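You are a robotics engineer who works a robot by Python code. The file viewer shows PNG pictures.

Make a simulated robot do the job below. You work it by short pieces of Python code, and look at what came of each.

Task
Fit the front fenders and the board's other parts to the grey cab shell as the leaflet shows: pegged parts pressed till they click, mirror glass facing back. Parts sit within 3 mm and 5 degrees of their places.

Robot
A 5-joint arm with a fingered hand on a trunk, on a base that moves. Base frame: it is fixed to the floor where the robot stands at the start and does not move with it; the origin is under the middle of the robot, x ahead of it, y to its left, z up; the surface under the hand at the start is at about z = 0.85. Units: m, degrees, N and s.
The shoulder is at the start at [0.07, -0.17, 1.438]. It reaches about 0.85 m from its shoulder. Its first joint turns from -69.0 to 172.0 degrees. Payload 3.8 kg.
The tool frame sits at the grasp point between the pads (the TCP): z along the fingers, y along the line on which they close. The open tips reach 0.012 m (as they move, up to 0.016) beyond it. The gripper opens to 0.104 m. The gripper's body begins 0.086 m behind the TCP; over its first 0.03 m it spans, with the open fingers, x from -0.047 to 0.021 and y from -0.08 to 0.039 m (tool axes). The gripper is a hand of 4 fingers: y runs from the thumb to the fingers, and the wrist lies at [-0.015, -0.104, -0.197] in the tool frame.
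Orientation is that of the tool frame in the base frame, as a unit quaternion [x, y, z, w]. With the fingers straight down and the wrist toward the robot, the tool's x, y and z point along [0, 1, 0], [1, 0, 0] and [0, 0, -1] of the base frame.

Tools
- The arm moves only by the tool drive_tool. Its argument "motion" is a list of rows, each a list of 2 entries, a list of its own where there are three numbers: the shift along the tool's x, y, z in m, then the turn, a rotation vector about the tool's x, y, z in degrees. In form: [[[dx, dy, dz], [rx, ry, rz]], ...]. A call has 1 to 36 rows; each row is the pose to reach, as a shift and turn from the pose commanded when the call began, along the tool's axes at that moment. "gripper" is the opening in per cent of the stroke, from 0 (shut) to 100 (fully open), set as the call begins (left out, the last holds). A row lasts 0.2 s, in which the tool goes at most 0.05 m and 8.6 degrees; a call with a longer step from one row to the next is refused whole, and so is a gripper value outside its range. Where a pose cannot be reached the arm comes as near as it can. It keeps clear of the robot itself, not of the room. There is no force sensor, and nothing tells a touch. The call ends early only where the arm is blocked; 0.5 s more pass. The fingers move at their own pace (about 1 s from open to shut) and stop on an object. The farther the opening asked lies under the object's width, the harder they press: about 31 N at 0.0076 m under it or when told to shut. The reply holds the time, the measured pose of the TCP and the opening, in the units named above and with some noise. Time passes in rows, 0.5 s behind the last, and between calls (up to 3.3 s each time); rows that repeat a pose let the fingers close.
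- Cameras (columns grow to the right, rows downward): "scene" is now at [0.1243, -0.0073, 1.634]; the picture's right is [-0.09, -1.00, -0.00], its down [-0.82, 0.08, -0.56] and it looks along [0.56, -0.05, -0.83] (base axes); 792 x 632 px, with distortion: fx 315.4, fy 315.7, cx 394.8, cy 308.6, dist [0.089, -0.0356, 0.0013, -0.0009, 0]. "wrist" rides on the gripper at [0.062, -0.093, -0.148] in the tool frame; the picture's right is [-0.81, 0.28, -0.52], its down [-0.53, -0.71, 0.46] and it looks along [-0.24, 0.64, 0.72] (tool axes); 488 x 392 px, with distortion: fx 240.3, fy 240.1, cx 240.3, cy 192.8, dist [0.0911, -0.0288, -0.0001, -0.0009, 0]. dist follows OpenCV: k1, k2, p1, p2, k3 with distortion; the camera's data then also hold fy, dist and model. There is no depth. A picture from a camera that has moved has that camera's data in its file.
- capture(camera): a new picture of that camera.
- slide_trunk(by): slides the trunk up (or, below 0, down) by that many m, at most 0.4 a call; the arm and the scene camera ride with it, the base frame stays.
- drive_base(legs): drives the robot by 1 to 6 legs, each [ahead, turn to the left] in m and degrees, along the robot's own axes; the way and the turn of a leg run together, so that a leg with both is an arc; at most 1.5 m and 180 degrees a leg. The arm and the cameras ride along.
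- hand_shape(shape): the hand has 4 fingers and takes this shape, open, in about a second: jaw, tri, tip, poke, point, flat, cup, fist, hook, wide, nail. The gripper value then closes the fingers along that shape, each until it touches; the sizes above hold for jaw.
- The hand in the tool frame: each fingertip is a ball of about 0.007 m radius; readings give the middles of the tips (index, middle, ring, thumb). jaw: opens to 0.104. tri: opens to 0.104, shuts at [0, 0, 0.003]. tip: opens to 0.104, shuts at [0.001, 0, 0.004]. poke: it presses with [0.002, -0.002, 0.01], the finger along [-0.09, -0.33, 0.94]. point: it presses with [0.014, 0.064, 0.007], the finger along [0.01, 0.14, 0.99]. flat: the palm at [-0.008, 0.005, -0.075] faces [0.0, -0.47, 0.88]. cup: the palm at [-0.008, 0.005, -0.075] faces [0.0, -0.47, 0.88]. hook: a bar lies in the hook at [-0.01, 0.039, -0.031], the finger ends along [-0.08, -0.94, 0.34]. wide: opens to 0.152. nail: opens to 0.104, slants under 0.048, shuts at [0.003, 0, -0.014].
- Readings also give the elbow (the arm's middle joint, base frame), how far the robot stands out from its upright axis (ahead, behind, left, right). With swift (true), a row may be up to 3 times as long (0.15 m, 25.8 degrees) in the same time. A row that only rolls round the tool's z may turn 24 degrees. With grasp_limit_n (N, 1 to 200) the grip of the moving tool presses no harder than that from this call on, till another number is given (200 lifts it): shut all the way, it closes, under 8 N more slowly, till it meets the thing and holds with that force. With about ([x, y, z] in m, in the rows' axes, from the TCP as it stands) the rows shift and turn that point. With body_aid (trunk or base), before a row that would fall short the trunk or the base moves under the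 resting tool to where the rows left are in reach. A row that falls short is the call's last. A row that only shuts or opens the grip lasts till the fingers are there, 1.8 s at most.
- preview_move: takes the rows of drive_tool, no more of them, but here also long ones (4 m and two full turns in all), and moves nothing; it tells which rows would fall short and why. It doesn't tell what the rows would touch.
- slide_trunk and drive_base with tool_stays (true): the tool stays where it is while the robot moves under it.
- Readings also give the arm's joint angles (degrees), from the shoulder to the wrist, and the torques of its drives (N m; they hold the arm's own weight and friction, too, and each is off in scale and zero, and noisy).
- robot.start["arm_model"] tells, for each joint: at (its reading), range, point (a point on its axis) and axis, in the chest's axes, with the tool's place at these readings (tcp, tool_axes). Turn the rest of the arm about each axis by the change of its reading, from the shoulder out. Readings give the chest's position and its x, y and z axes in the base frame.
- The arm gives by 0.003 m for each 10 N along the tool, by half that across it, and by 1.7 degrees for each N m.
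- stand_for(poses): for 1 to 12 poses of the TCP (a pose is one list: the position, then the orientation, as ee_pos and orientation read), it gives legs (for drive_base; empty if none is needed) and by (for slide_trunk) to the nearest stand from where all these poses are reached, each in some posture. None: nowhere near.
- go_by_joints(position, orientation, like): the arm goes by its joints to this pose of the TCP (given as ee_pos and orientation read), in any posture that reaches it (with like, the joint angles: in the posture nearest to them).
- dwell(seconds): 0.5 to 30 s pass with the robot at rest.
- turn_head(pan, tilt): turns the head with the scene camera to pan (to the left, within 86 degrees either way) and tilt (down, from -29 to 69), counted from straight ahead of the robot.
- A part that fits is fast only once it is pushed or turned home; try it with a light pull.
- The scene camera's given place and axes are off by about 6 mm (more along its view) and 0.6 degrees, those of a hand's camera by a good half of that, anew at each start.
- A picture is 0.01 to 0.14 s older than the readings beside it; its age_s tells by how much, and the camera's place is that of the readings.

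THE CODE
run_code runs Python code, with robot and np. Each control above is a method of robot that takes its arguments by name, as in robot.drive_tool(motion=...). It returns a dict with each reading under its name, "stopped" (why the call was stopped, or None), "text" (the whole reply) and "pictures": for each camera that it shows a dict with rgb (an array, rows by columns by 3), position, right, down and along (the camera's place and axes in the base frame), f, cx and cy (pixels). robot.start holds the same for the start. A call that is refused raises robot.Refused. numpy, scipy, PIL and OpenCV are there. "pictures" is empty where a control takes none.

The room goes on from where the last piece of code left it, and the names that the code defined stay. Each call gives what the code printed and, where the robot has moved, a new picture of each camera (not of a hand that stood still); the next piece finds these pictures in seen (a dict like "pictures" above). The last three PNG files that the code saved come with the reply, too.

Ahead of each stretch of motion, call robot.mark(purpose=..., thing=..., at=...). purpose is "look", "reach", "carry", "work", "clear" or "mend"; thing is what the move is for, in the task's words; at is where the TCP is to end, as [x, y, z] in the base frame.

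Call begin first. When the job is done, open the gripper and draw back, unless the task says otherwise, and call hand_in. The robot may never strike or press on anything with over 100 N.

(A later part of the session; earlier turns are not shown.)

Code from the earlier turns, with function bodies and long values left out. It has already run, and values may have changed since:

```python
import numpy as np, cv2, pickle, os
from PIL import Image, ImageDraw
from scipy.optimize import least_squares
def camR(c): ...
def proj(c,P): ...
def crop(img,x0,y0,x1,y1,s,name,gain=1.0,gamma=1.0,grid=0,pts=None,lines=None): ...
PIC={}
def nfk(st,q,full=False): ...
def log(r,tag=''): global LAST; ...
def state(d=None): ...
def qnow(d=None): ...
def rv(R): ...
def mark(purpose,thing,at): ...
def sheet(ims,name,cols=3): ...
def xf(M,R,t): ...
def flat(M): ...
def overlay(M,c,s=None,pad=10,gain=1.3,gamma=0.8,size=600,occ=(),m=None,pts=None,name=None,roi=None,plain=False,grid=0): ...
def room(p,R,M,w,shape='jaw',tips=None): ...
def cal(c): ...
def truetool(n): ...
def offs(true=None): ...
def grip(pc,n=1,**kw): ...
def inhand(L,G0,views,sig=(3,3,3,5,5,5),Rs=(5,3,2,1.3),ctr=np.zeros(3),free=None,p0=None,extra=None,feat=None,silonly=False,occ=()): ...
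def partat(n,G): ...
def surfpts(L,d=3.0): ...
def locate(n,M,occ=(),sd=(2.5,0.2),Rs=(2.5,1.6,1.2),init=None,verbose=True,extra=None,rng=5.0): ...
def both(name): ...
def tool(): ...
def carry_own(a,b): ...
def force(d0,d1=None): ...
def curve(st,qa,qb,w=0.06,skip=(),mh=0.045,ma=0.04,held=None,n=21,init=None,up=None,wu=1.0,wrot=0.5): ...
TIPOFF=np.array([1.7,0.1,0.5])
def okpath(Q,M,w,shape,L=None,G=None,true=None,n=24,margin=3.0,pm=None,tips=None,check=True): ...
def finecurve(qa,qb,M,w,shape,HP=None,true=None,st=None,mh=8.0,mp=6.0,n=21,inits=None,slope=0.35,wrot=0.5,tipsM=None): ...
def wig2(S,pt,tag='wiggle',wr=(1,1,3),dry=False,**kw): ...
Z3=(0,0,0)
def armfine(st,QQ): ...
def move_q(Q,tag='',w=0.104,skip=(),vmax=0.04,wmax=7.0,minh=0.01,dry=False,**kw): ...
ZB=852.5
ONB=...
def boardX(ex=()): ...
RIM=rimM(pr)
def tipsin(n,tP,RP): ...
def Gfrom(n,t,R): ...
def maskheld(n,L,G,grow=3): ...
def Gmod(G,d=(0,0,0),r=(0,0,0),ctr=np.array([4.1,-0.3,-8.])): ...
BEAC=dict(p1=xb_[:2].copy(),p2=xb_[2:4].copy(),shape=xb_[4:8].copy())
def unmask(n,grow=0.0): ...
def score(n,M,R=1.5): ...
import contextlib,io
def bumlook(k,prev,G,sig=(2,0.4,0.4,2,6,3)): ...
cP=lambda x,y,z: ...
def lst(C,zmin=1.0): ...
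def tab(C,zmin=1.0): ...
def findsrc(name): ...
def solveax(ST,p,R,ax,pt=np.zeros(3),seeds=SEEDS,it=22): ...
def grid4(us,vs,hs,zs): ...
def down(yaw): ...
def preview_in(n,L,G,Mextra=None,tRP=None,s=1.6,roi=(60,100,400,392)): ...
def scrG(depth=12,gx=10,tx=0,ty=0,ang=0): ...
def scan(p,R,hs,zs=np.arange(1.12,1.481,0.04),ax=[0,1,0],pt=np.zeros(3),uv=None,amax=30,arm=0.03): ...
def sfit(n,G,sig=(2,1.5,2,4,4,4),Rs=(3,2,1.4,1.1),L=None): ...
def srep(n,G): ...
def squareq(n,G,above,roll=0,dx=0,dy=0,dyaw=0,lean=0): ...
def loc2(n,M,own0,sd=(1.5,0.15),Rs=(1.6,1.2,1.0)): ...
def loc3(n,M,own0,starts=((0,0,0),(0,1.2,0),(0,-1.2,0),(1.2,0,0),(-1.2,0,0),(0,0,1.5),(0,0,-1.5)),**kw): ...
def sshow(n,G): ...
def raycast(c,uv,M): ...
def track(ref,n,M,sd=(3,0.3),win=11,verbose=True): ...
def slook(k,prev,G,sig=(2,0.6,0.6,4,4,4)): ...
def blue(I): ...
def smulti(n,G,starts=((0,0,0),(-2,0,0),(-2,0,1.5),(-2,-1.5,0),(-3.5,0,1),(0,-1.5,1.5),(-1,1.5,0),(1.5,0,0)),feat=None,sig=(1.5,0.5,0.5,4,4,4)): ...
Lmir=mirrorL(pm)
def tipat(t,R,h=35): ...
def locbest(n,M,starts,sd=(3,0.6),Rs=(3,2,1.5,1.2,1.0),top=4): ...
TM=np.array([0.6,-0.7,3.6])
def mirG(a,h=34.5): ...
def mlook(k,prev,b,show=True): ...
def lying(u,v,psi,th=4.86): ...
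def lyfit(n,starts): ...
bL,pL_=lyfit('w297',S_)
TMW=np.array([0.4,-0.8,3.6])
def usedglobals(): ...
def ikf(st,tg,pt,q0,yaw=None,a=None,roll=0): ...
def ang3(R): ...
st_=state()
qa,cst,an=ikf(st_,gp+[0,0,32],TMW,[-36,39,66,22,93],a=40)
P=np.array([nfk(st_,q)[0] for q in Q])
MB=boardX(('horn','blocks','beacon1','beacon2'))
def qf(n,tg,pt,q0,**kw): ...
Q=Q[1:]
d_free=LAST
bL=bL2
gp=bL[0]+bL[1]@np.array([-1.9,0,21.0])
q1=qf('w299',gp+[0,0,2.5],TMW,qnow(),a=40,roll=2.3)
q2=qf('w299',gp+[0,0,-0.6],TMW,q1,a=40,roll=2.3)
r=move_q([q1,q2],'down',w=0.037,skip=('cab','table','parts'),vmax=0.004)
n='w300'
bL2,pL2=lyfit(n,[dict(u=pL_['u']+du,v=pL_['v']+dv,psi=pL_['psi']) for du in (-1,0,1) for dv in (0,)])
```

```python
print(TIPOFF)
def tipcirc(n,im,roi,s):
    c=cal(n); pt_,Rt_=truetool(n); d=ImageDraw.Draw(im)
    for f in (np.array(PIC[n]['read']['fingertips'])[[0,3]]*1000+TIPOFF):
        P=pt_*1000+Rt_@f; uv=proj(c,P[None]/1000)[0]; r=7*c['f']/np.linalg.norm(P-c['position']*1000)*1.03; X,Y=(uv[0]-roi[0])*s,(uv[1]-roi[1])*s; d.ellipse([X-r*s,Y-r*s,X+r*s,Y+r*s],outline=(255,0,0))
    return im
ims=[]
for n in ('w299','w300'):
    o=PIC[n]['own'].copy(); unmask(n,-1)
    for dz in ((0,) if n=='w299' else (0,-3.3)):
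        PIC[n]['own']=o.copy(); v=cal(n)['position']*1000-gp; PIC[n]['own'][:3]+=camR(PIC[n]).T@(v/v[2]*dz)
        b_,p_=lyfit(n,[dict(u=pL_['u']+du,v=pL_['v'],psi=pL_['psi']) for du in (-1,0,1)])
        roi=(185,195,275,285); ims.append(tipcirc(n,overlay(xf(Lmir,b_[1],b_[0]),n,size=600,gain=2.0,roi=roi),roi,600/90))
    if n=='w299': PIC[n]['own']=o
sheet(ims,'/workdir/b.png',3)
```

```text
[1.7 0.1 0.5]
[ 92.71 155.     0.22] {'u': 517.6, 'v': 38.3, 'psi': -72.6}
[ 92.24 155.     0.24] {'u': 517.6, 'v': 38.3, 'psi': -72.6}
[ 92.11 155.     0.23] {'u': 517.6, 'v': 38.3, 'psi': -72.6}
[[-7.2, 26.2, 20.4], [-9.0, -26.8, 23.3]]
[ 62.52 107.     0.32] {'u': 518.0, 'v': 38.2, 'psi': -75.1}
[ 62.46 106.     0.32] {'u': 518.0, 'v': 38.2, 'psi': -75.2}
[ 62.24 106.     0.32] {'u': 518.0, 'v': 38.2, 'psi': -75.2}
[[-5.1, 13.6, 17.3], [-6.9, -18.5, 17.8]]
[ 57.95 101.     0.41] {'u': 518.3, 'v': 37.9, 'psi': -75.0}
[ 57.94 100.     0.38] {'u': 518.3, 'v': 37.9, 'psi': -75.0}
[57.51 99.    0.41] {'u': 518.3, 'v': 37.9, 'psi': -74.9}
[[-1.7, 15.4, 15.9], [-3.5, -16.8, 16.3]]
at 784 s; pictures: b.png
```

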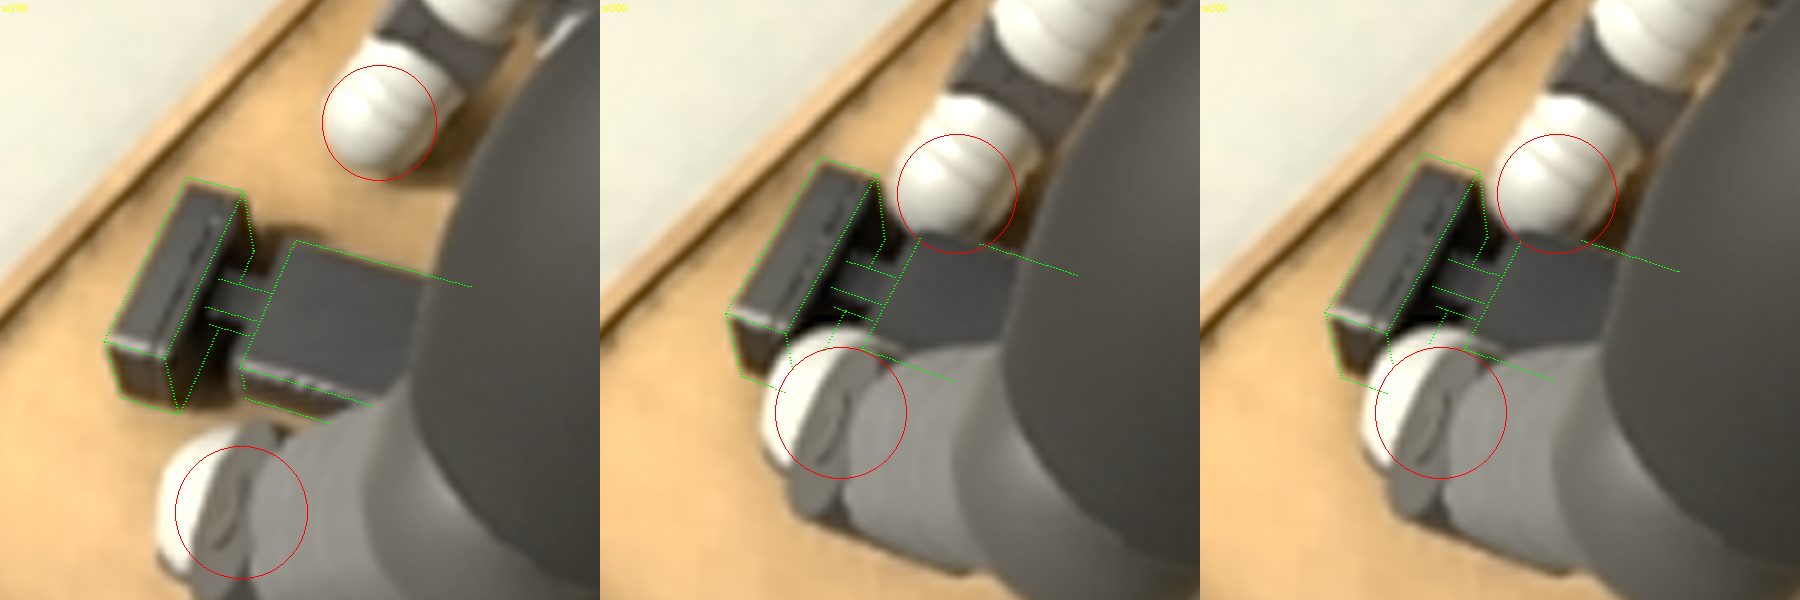

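```python
r=grip(0,1,grasp_limit_n=8)
r=wig2([((0,0,3),Z3),((0,0,8),Z3),((0,0,15),Z3)],TMW/1000,'lift mirror',wr=(1,1,0.3)); print(r['fingertips'],force(d_free))
both('301'); n='w301'; PIC[n]['own']=carry_own('w300',n); unmask(n,-1)
print(findsrc('inhand')); print(findsrc('gmulti')); print(findsrc('Gfrom')); print(findsrc('Gmod'))
G300=Gfrom('w300',*b_); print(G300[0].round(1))
t,R=partat(n,G300); roi=(185,195,275,285)
sheet([tipcirc(n,overlay(xf(Lmir,R,t),n,size=600,gain=2.0,roi=roi),roi,600/90),overlay(xf(Lmir,R,t),n,size=600,gain=2.0,roi=roi,plain=True)],'/workdir/b.png',2)
```

```text
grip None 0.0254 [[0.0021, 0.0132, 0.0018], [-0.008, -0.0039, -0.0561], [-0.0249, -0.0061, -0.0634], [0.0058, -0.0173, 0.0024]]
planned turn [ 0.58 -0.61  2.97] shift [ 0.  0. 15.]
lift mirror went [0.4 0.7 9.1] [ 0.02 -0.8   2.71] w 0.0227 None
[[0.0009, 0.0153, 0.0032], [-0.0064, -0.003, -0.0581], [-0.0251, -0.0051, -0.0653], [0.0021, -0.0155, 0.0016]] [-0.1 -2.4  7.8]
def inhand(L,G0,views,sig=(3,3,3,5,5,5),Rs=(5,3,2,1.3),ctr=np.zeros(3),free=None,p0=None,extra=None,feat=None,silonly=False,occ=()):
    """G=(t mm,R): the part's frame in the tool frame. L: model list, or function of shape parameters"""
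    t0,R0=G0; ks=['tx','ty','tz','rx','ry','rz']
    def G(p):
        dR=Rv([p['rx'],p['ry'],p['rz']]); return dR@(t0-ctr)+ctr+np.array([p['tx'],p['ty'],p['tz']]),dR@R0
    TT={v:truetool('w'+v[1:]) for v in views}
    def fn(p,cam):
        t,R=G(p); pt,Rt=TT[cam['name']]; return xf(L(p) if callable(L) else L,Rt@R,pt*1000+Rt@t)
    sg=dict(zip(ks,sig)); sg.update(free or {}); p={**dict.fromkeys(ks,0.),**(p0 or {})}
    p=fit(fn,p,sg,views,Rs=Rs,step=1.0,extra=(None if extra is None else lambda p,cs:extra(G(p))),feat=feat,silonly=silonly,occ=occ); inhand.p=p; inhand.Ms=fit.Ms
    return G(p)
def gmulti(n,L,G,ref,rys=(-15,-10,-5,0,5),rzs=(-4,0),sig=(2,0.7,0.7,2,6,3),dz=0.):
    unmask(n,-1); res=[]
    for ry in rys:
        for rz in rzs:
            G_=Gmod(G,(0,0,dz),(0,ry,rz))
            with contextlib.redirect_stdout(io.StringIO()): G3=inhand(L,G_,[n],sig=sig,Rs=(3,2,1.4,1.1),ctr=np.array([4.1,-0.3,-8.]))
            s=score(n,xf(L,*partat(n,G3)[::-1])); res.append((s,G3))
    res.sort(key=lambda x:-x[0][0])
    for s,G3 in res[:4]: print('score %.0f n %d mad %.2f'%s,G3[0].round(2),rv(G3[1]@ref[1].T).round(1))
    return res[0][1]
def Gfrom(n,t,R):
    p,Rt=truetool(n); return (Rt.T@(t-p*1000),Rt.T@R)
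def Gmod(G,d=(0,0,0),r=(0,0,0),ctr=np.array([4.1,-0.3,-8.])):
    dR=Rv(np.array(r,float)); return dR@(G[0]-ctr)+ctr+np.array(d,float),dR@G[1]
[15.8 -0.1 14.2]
at 786 s; pictures: scene, wrist, b.png
```

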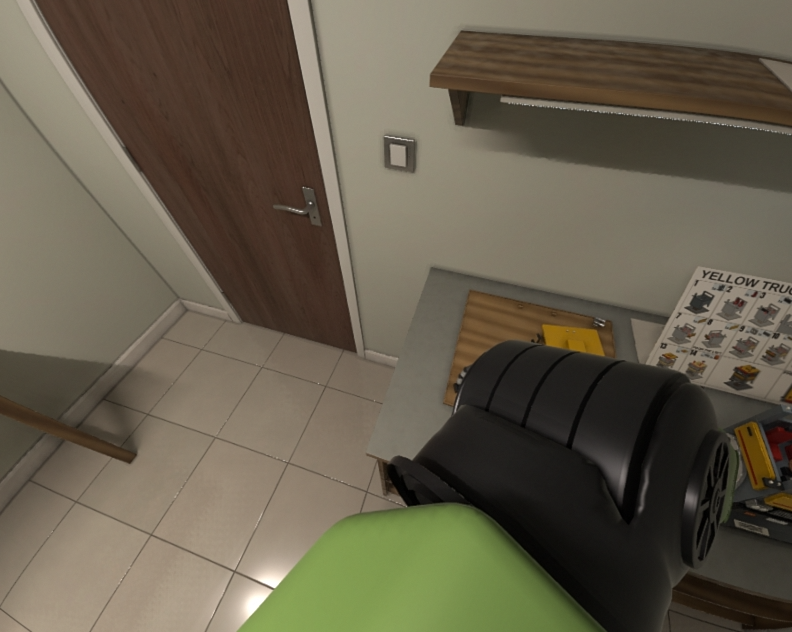

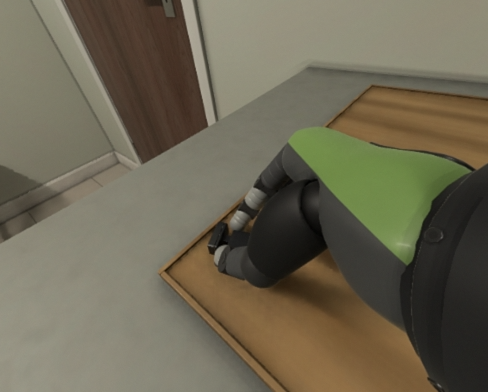

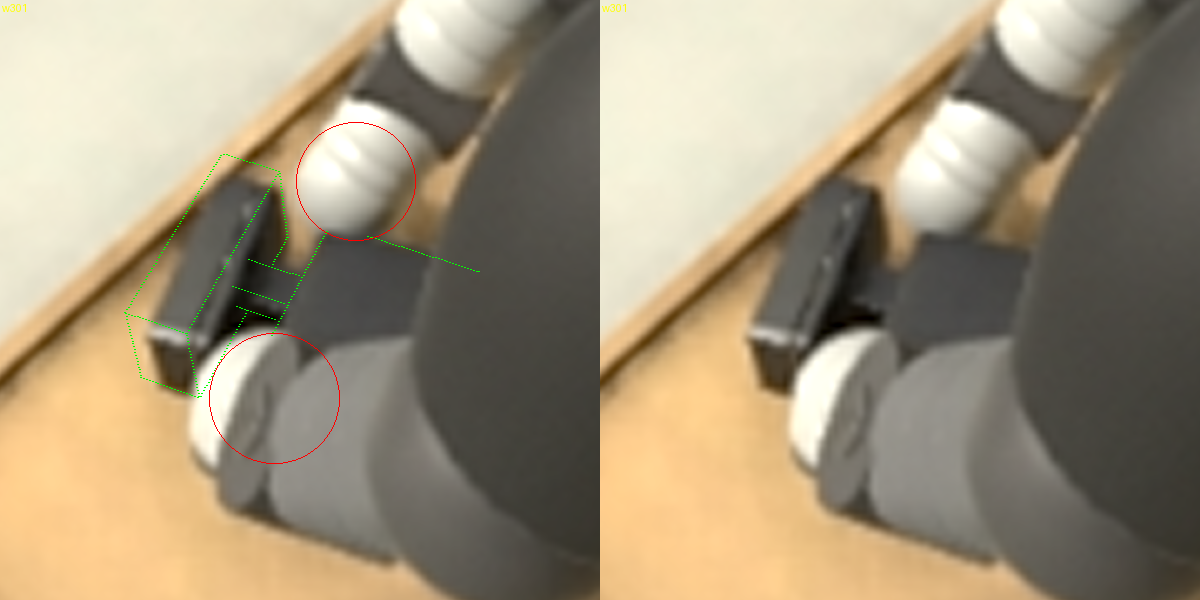

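```python
def mfit(n,G,starts,sig=(1.5,1.5,1.5,4,6,4),ctr=TMW,top=3,L=None,extra=None,roi=(185,195,275,285)):
    L=Lmir if L is None else L; unmask(n,-1); res_=[]
    for d,r_ in starts:
        G_=Gmod(G,d,r_,ctr=ctr)
        with contextlib.redirect_stdout(io.StringIO()): G3=inhand(L,G_,[n],sig=sig,Rs=(3,2,1.4,1.1),ctr=ctr,extra=extra)
        res_.append((score(n,xf(L,*partat(n,G3)[::-1])),G3))
    res_.sort(key=lambda x:-x[0][0])
    for s,G3 in res_[:top]: print('score %.0f n %d mad %.2f'%s,G3[0].round(2),rv(G3[1]@G[1].T).round(1),'tips',tipsin(n,*partat(n,G3))[1])
    G3=res_[0][1]; t,R=partat(n,G3); sz=600/(roi[2]-roi[0])
    sheet([tipcirc(n,overlay(xf(L,R,t),n,size=600,gain=2.0,roi=roi),roi,sz),overlay(xf(L,R,t),n,size=600,gain=2.0,roi=roi,plain=True)],'/workdir/b.png',2); return G3
G301=mfit('w301',G300,[((dx,0,dz),(rx,ry,rz)) for dx,dz in ((-1.5,0),(-2.5,0.5)) for rx in (0,5) for ry in (-8,0,8) for rz in (0,-5)])
t,R=partat('w301',G301); print(t.round(1),R.round(2))
st_=state()
def ikup(st,G,tg,q0):
    """held part upright with its origin at tg"""
    def f(q):
        P,R=nfk(st,q); return np.r_[P*1000+R@G[0]-tg,57.3*(R@G[1][:,2])[:2]]
    o=least_squares(f,np.array(q0,float),method='lm'); R=nfk(st,o.x)[1]; gx=R@G[1][:,0]; return o.x,o.cost,np.degrees(np.arctan2(gx[1],gx[0])),np.round(ang3(R),0)
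for u in (580,600,620,650):
    for v in (20,-10,-40):
        q,cst,yw,an=ikup(st_,G301,np.array([u,v,ZB]),[-35,43,60,34,-22])
        if cst>0.01: continue
        o=[]
        for q0 in ([-35,40,90,-25,75],[-36,39,70,15,93],[-10,35,70,-70,80]):
            q2,c2,an2=ikf(st_,np.array([u,v,ZB+35]),TM,q0,yaw=yw,roll=2.5)
            if c2<0.01 and (q2.round().astype(int).tolist(),round(an2[1])) not in o: o.append((q2.round().astype(int).tolist(),round(an2[1])))
        P,R=nfk(st_,q); print('  ',u,v,q.round().astype(int).tolist(),'glass %.0f'%yw,an,'room',min(room(P*1000,R,RIM,18,'tip').values()),'arm %.3f'%armfine(st_,q[None]),o)
```

```text
score 60 n 101 mad 0.35 [13.27  0.48 16.62] [ 0.  -2.5 -4.9] tips [[-3.4, 15.7, 15.6], [-5.9, -15.0, 17.1]]
score 60 n 104 mad 0.38 [13.41  0.26 16.22] [ 0.1 -2.6 -4.9] tips [[-3.0, 15.9, 15.5], [-5.4, -14.8, 17.0]]
score 59 n 103 mad 0.38 [13.37  0.39 16.42] [ 0.  -2.2 -4.9] tips [[-3.2, 15.8, 15.6], [-5.7, -14.9, 17.1]]
[519.6  38.  864.9] [[ 0.05  0.93  0.36]
 [ 0.06  0.36 -0.93]
 [-1.    0.07 -0.04]]
   580 20 [-34, 38, 63, 30, -31] glass 24 [113. -52.  -3.] room 8.7 arm 0.035 [([-37, 46, 69, 12, 91], 27)]
   580 -10 [-36, 39, 59, 37, -30] glass 26 [115. -52.  -3.] room 8.7 arm 0.035 [([-38, 47, 63, 22, 91], 29)]
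   580 -40 [-37, 39, 54, 43, -30] glass 26 [115. -52.  -3.] room 8.7 arm 0.035 [([-39, 47, 57, 29, 91], 30)]
   600 20 [-32, 39, 61, 30, -29] glass 22 [111. -52.  -3.] room 8.7 arm 0.035 [([-36, 48, 72, 3, 90], 22)]
   600 -10 [-33, 40, 56, 36, -29] glass 24 [113. -52.  -3.] room 8.7 arm 0.035 [([-37, 48, 63, 17, 92], 26)]
   600 -40 [-34, 40, 51, 43, -29] glass 24 [113. -52.  -3.] room 8.7 arm 0.035 [([-37, 48, 56, 25, 92], 28)]
   620 20 [-30, 39, 58, 30, -27] glass 20 [109. -52.  -3.] room 8.7 arm 0.035 [([-34, 47, 81, -24, 80], 4)]
   620 -10 [-31, 40, 53, 36, -27] glass 21 [110. -52.  -3.] room 8.7 arm 0.035 [([-36, 49, 65, 9, 92], 21)]
   620 -40 [-31, 41, 48, 42, -27] glass 22 [111. -52.  -3.] room 8.7 arm 0.035 [([-36, 49, 57, 20, 93], 25)]
   650 20 [-25, 40, 53, 29, -25] glass 16 [105. -52.  -3.] room 8.7 arm 0.035 [([-25, 45, 79, -39, 70], -7)]
   650 -10 [-27, 41, 49, 35, -24] glass 17 [106. -52.  -3.] room 8.7 arm 0.035 [([-31, 48, 78, -32, 75], -6)]
   650 -40 [-27, 41, 43, 41, -24] glass 17 [106. -52.  -3.] room 8.7 arm 0.035 [([-36, 51, 63, 4, 93], 16)]
at 786 s; pictures: b.png
```

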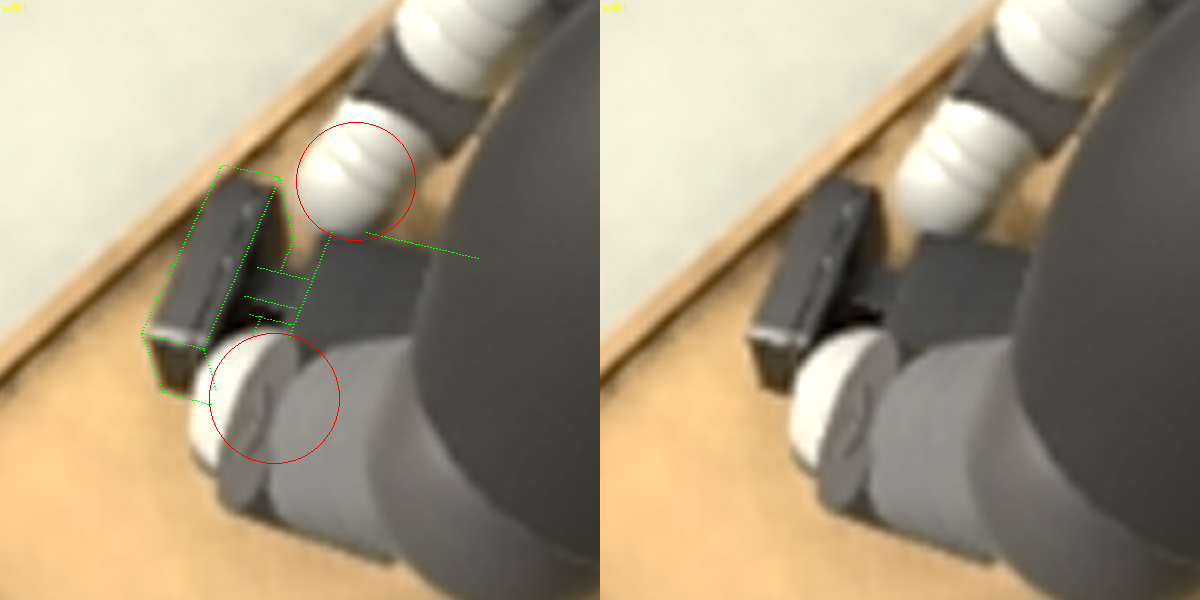

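```python
r=wig2([((0,0,5),Z3),((0,0,12),Z3),((0,0,20),Z3)],TMW/1000,'lift mirror',wr=(1,1,0.3)); print(r['fingertips'],force(d_free))
both('302'); n='w302'; PIC[n]['own']=carry_own('w301',n)
G302=mfit(n,G301,[((dx,dy,dz),(rx,ry,rz)) for dx,dy,dz in ((0,0,0),(-1.5,2,3)) for rx in (-8,0,8) for ry in (-8,0,8) for rz in (0,)],sig=(2,2,2,6,6,4))
```

```text
planned turn [ 1.   -1.16  4.49] shift [ 0.  0. 20.]
lift mirror went [ 0.1 -0.1 20.5] [ 0.97 -0.97  4.43] w 0.0178 None
[[0.0005, 0.0145, 0.0036], [-0.0086, -0.0032, -0.054], [-0.0246, -0.0053, -0.0618], [0.0015, -0.0162, 0.0024]] [ 0.1 -2.8  7.9]
score 75 n 107 mad 0.22 [12.31  1.32 19.3 ] [ 0.5 -2.4  2.2] tips [[-5.2, 14.4, 16.6], [-6.3, -16.2, 18.8]]
score 74 n 107 mad 0.19 [11.72  2.3  21.14] [ 0.6 -2.9  2.1] tips [[-6.8, 13.5, 17.5], [-7.9, -17.2, 19.6]]
score 74 n 105 mad 0.16 [11.78  2.22 21.02] [ 0.7 -2.7  2.1] tips [[-6.8, 13.5, 17.4], [-7.9, -17.1, 19.5]]
at 787 s; pictures: scene, wrist, b.png
```

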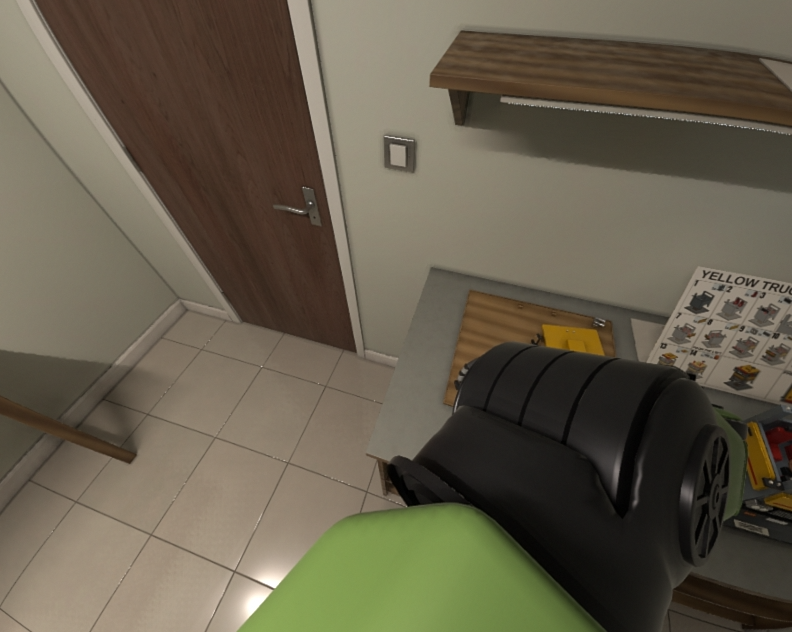

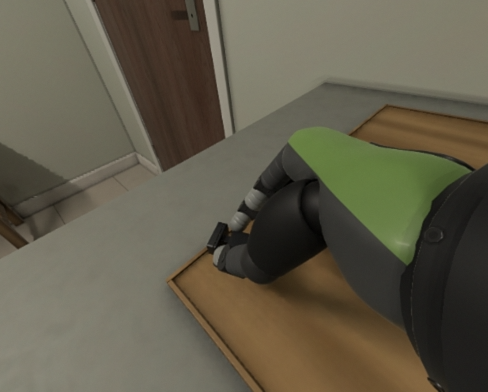

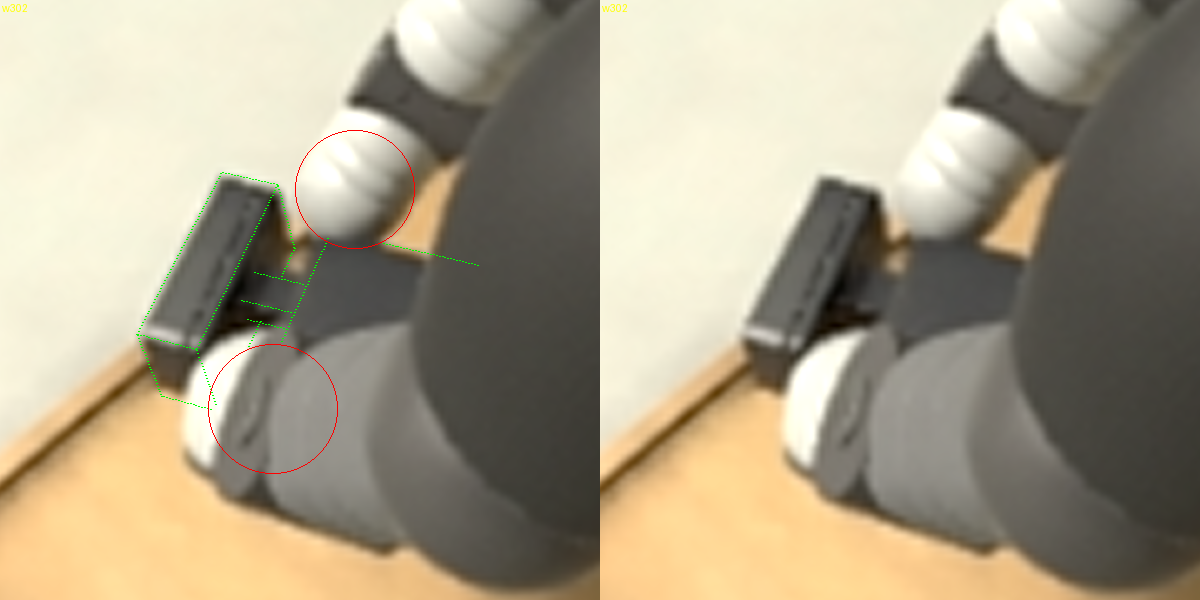

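```python
G302=(G302[0]+[0.4,-0.6,-1.2],G302[1]); st_=state(); tSet=np.array([645.,8,ZB]); ONB.pop('mirror1',None)
qb,cst,yw,an=ikup(st_,G302,tSet+[0,0,16],[-26,40,52,30,-25]); print(qb.round(1),cst,yw,an)
HP=surfpts(Lmir,5)@G302[1].T+G302[0]
Q=finecurve(qnow(),qb,boardX(),18,'tip',HP=HP,mh=18,mp=18)
okpath(Q,boardX(),18,'tip',L=Lmir,G=G302,margin=10)
P=np.array([nfk(st_,q)[0] for q in Q]); print(P[::3].round(3))
mark('mend','mirror',nfk(st_,qb)[0])
r=move_q(Q,'stand mirror up',w=0.02,skip=('parts','table'),vmax=0.03,wmax=6); assert not r['stopped']; print(r['fingertips'])
both('303'); n='w303'; PIC[n]['own']=carry_own('w302',n)
G303=mfit(n,G302,[((dx,dy,dz),(rx,ry,rz)) for dx,dy,dz in ((0,0,0),) for rx in (-5,0,5) for ry in (-10,0,10) for rz in (0,)],sig=(1.5,1.5,1.5,5,6,4))
maskheld(n,Lmir,G303,grow=2); MB=boardX(('horn','blocks','beacon1','beacon2')); locate(n,MB,rng=6)
overlay(boardX(),n,size=1000,name='/workdir/a.png',roi=(0,0,488,392))
t,R=partat(n,G303); print(t.round(1),R.round(3))
```

```text
[-31.6  43.8  60.6  25.9 -20.9] 9.291699458364541e-29 16.54959559774386 [107. -50.  -4.]
room {'part': (16.0, 1.0)} qm 28.0
[[0.53  0.02  0.893]
 [0.548 0.018 0.895]
 [0.566 0.016 0.896]
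 [0.584 0.015 0.897]
 [0.601 0.013 0.899]
 [0.618 0.011 0.899]
 [0.635 0.008 0.893]]
[21] rows {'hand': 0.302, 'at': 0.99, 'arm': 0.049, 'self': 0.192, 'qm': 28.0} every row is in reach
t 791.8 stop None | st [ 0.025   0.0189 63.094   1.4839] q [-31.4  43.7  60.   26.6 -21.2] 
  tcp [0.6389 0.0053 0.89  ] y [-0.2998  0.9515 -0.0685] z [ 0.7411  0.1871 -0.6448] w 0.0178 tip
[[0.0, 0.0151, 0.0034], [-0.0086, -0.0032, -0.054], [-0.0246, -0.0053, -0.0618], [0.0035, -0.0166, 0.003]]
score 56 n 102 mad 0.26 [10.87  2.28 20.81] [-10.4 -12.6  -1.5] tips [[-1.0, 16.5, 16.3], [-8.1, -14.4, 20.3]]
score 56 n 98 mad 0.26 [10.8   2.41 20.86] [-11.2 -13.   -1.7] tips [[-0.8, 16.5, 16.2], [-8.3, -14.2, 20.5]]
score 53 n 96 mad 0.32 [12.34  1.41 19.48] [-1.1 -0.8 -0.6] tips [[-4.6, 15.2, 17.2], [-7.4, -16.6, 17.2]]
Traceback (most recent call last):
  File "code696", line 11, in <module>
    maskheld(n,Lmir,G303,grow=2); MB=boardX(('horn','blocks','beacon1','beacon2')); locate(n,MB,rng=6)
                                                                                    ~~~~~~^^^^^^^^^^^^
cv2.error: OpenCV(4.12.0) /io/opencv/modules/imgproc/src/imgwarp.cpp:1703: error: (-215:Assertion failed) !_map1.empty() in function 'remap'
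at 792 s; pictures: scene, wrist, b.png
```

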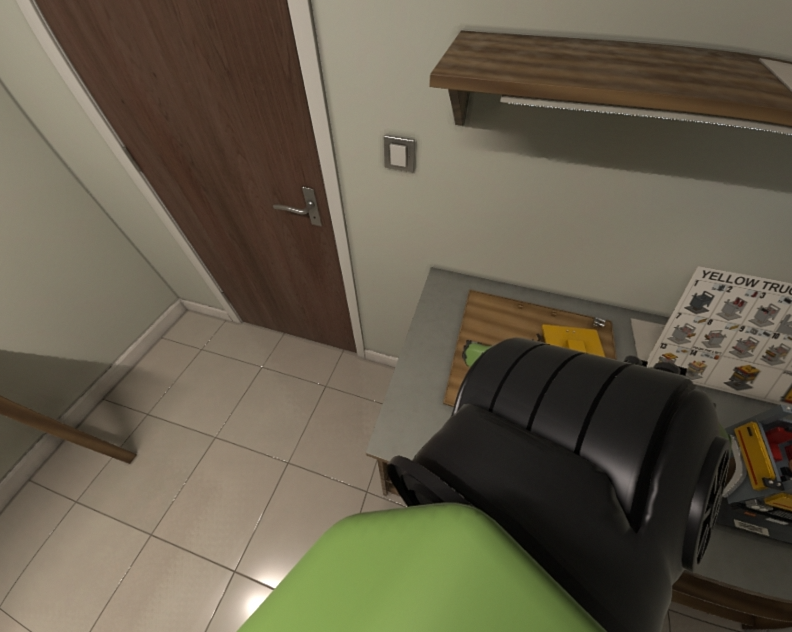

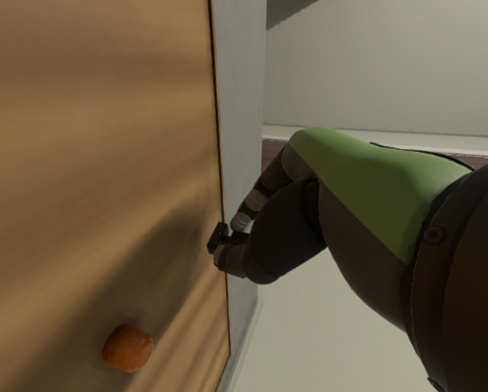

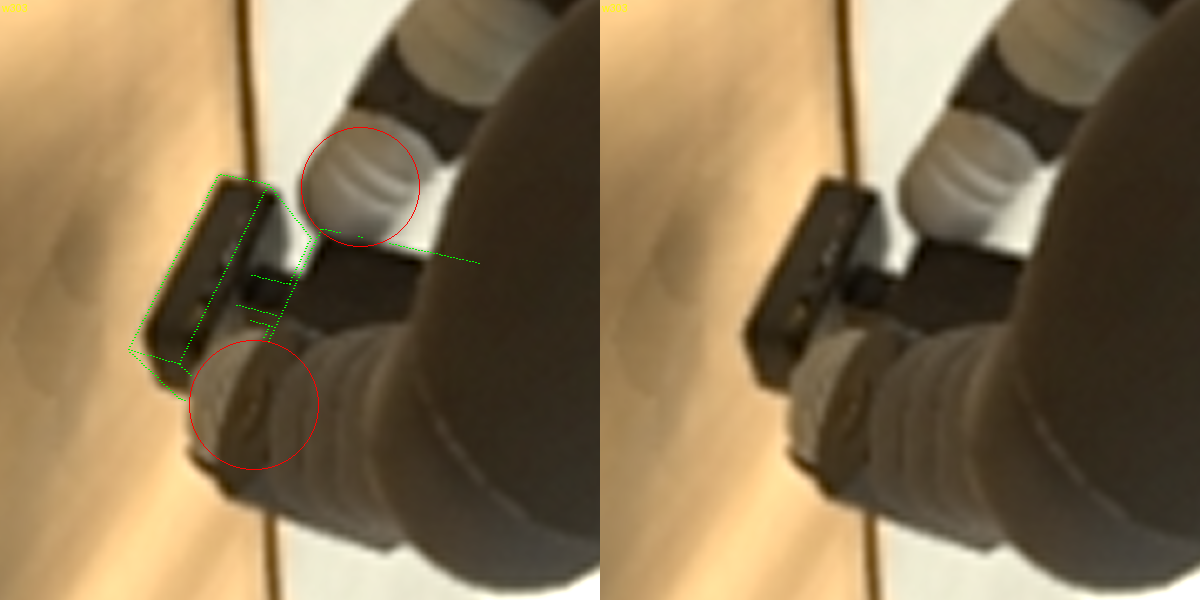

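```python
n='w303'; G303=mfit(n,G302,[((0,0,0),(0,0,0)),((0,0,0),(0,3,0))],sig=(0.7,0.7,0.7,2,3,2),top=1)
PIC[n]['own']=carry_own('w302',n); unmask(n,0)
t,R=partat(n,G303); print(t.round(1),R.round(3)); p,Rt=truetool(n); print('true-fk',((p-tool()[0])*1000).round(1))
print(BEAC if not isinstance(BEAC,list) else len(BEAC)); print(findsrc('beaconpts')); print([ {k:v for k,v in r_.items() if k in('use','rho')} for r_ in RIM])
c=cal(n); im=crop(c,60,0,330,392,3,None,1.3,0.8); d=ImageDraw.Draw(im)
def dots(d,c,P,roi0,s,col):
    for q in proj(c,np.asarray(P)/1000): X,Y=(q[0]-roi0[0])*s,(q[1]-roi0[1])*s; d.ellipse([X-0.8,Y-0.8,X+0.8,Y+0.8],fill=col)
V=flat([RIM[1]])[0]; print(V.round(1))
for a_,b__ in ((0,1),(4,5),(7,6)):
    dots(d,c,V[a_]+np.linspace(0,1,90)[:,None]*(V[b__]-V[a_]),(60,0),3,(0,255,0))
th=np.radians(np.arange(0,360,15))
for z,r_ in ((0,8.6),(12.3,8.6),(19,6)): dots(d,c,np.c_[652.25+r_*np.cos(th),-75.75+r_*np.sin(th),np.full(len(th),ZB+z)],(60,0),3,(0,255,255))
im.save('/workdir/a.png')
```

```text
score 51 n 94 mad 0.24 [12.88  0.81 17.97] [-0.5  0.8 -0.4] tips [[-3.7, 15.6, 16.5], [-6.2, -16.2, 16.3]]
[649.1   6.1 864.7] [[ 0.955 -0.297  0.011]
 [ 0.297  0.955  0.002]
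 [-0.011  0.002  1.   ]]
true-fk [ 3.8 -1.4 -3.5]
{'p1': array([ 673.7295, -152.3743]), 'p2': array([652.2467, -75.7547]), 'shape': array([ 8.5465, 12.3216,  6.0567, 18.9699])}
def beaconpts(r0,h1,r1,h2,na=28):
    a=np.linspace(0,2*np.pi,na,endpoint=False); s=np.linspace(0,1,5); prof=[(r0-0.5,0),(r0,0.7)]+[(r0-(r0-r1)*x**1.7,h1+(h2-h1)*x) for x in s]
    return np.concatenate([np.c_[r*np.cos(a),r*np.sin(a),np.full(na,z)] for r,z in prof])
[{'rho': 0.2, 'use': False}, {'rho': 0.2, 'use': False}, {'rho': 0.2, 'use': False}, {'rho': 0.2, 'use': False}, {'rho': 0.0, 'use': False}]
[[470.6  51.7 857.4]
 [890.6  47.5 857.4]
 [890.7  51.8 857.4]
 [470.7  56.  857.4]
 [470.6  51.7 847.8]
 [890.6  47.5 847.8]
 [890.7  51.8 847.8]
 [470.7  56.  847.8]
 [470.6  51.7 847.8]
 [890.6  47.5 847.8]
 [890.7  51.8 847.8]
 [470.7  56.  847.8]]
at 792 s; pictures: b.png, a.png
```

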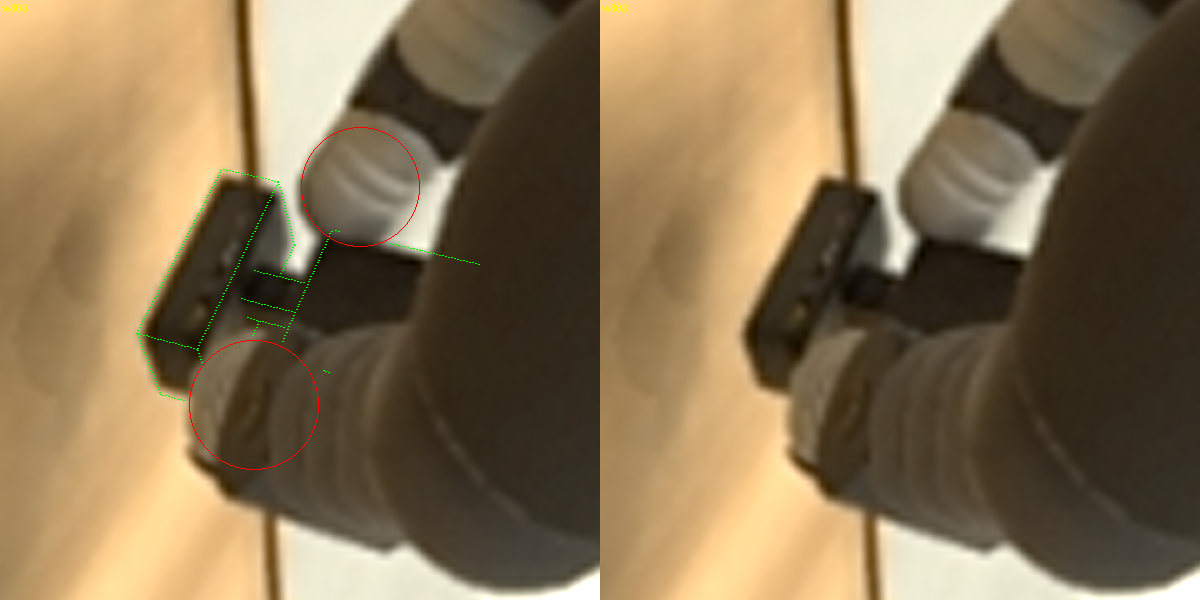

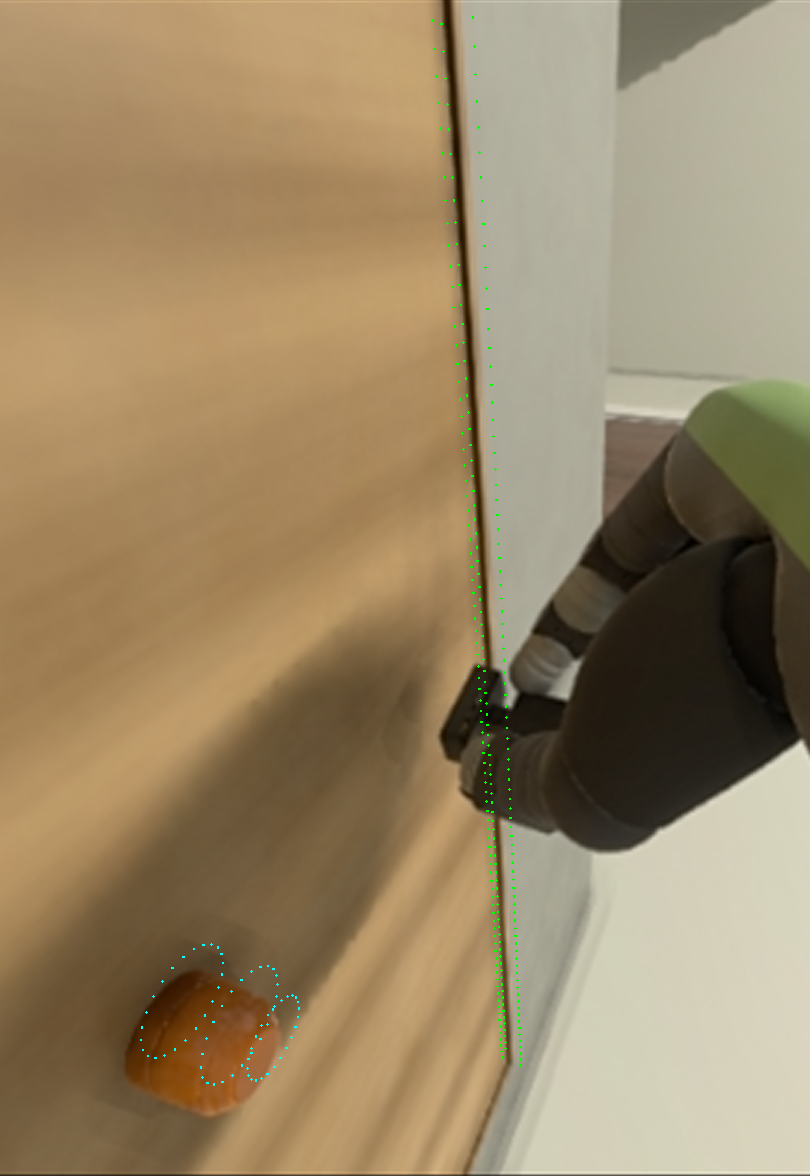

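```python
d_free=LAST
r=log(robot.slide_trunk(by=-0.0152),'trunk'); print(state(),force(d_free),r['fingertips'])
both('304'); n='w304'; PIC[n]['own']=carry_own('w303',n); PIC[n]['own'][:3]+=camR(PIC[n]).T@np.array([-3.5,0,2.8])
G304=mfit(n,G303,[((0,0,0),(0,0,0)),((0,0,0),(0,4,0)),((0,0,0),(0,-4,0))],sig=(0.7,0.7,0.7,2,3,2),top=2)
t,R=partat(n,G304); print(t.round(1),R.round(3))
c=cal(n); im=crop(c,60,130,330,392,4,None,1.5,0.8); d=ImageDraw.Draw(im)
for a_,b__ in ((0,1),(7,6)):
    dots(d,c,V[a_]+np.linspace(0,1,90)[:,None]*(V[b__]-V[a_]),(60,130),4,(0,255,0))
for z,r_ in ((0,8.6),(12.3,8.6),(19,6)): dots(d,c,np.c_[652.25+r_*np.cos(th),-75.75+r_*np.sin(th),np.full(len(th),ZB+z)],(60,130),4,(0,255,255))
im.save('/workdir/a.png')
```

```text
[ 0.0229  0.0195 63.094   1.47  ] [-0.1 -0.3  0. ] [[0.0, 0.0151, 0.0034], [-0.0086, -0.0032, -0.054], [-0.0246, -0.0053, -0.0618], [0.0023, -0.0166, 0.0034]]
score 38 n 81 mad 0.51 [12.43  0.13 17.43] [ 0.8  1.1 -1.8] tips [[-3.8, 15.7, 16.2], [-5.4, -16.0, 15.6]]
score 38 n 80 mad 0.43 [12.33  0.14 17.55] [ 0.5  0.5 -1.9] tips [[-3.7, 15.8, 16.2], [-5.5, -15.9, 15.7]]
[643.4   6.6 853.9] [[ 0.953 -0.303  0.019]
 [ 0.303  0.952  0.038]
 [-0.03  -0.031  0.999]]
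at 793 s; pictures: scene, wrist, b.png, a.png
```

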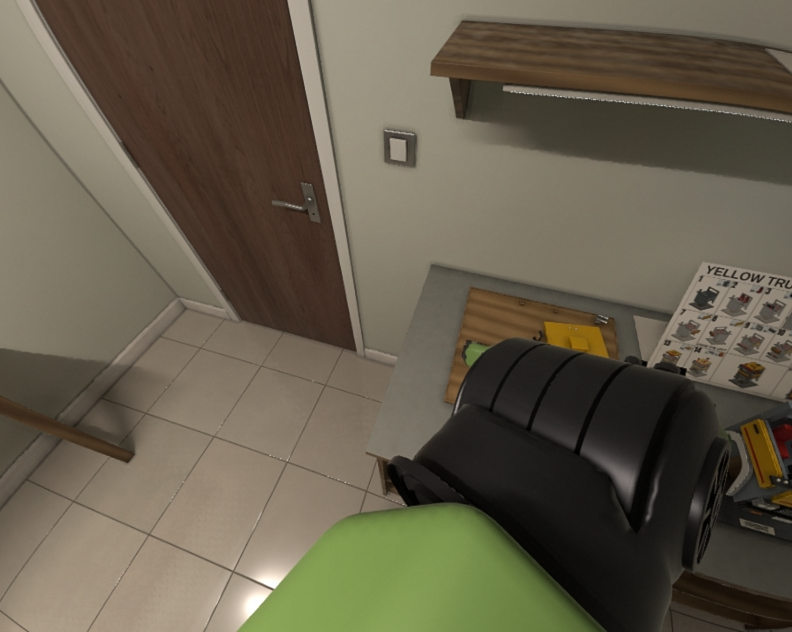

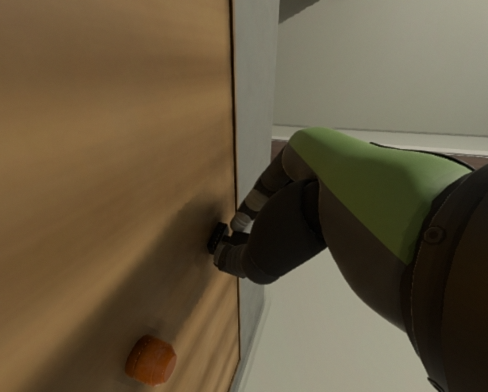

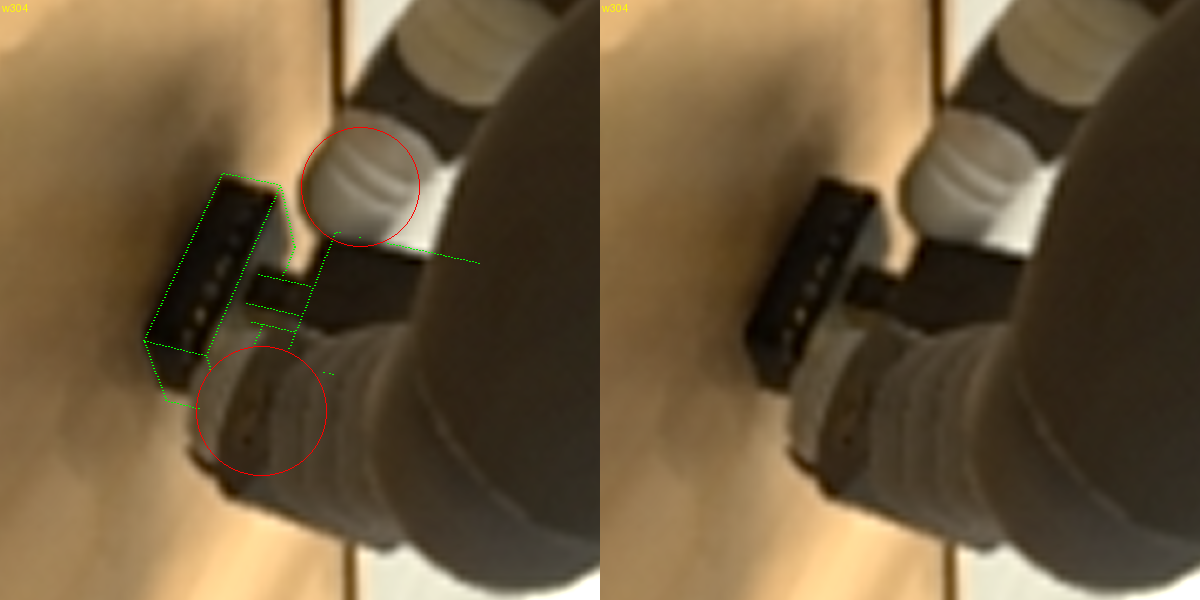

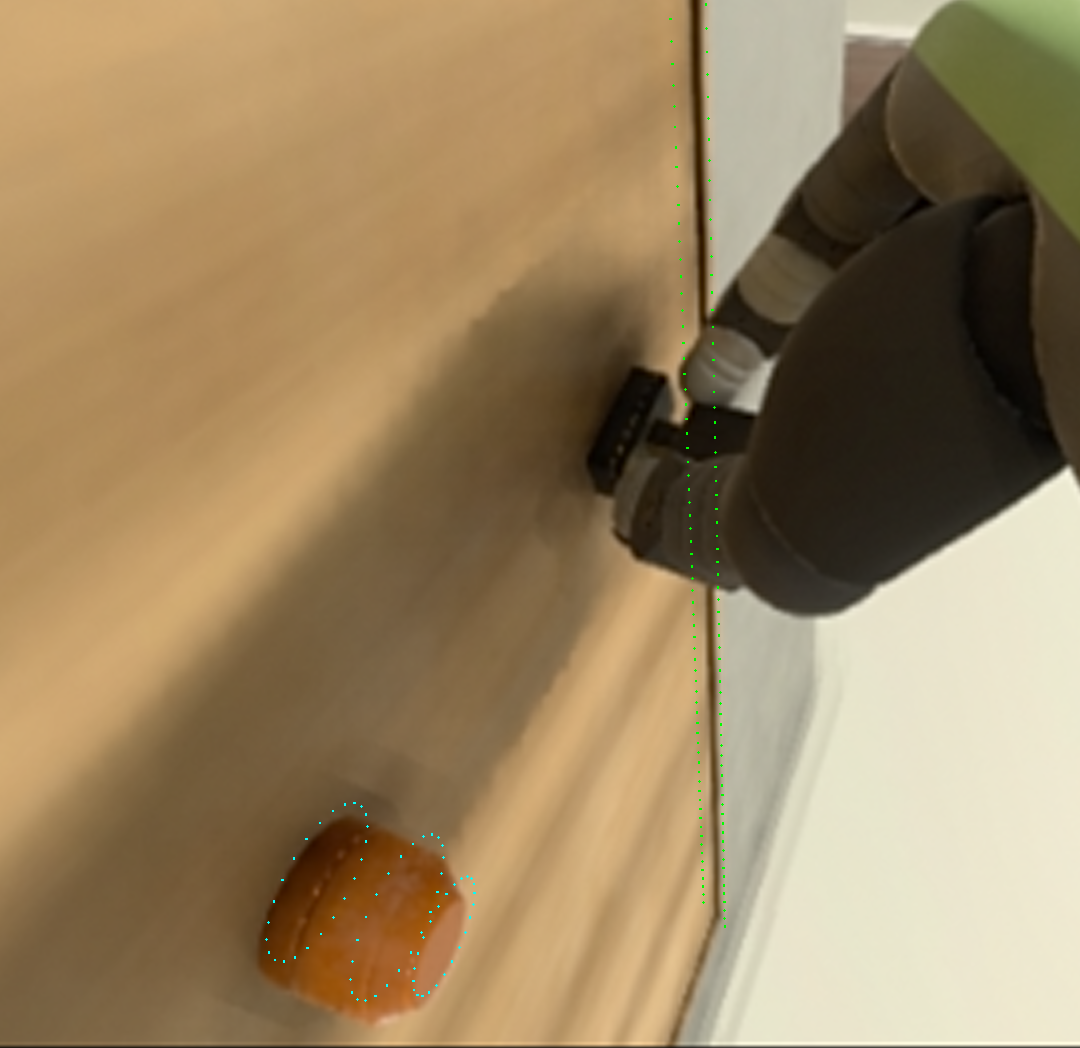

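```python
for s_ in (0.0025,0.0015,0.0012):
    r=log(robot.slide_trunk(by=-s_),'trunk'); f=force(d_free); print(state(),f,r['fingertips'][0],r['fingertips'][3],r['joint torques'])
    if f[2]<-1.0: break
r=grip(38,1,grasp_limit_n=200); print(force(d_free))
both('305'); n='w305'; PIC[n]['own']=carry_own('w304',n); unmask(n,-1)
c=cal(n); crop(c,150,170,300,320,6,None,1.7,0.8).save('/workdir/a.png')
```

```text
[ 0.0226  0.0194 63.094   1.4701] [ 0.8  0.4 -3.3] [-0.0006, 0.0144, 0.0041] [0.0023, -0.0166, 0.0034] [-1.45, 6.23, -0.71, 0.47, 0.08, 0.43, 0.24]
grip None 0.0393 [[-0.0001, 0.027, 0.0037], [-0.0089, -0.0039, -0.0478], [-0.0251, -0.0072, -0.0558], [0.001, -0.027, 0.0037]]
[-0.3 -0.8  1.2]
at 795 s; pictures: scene, wrist, a.png
```

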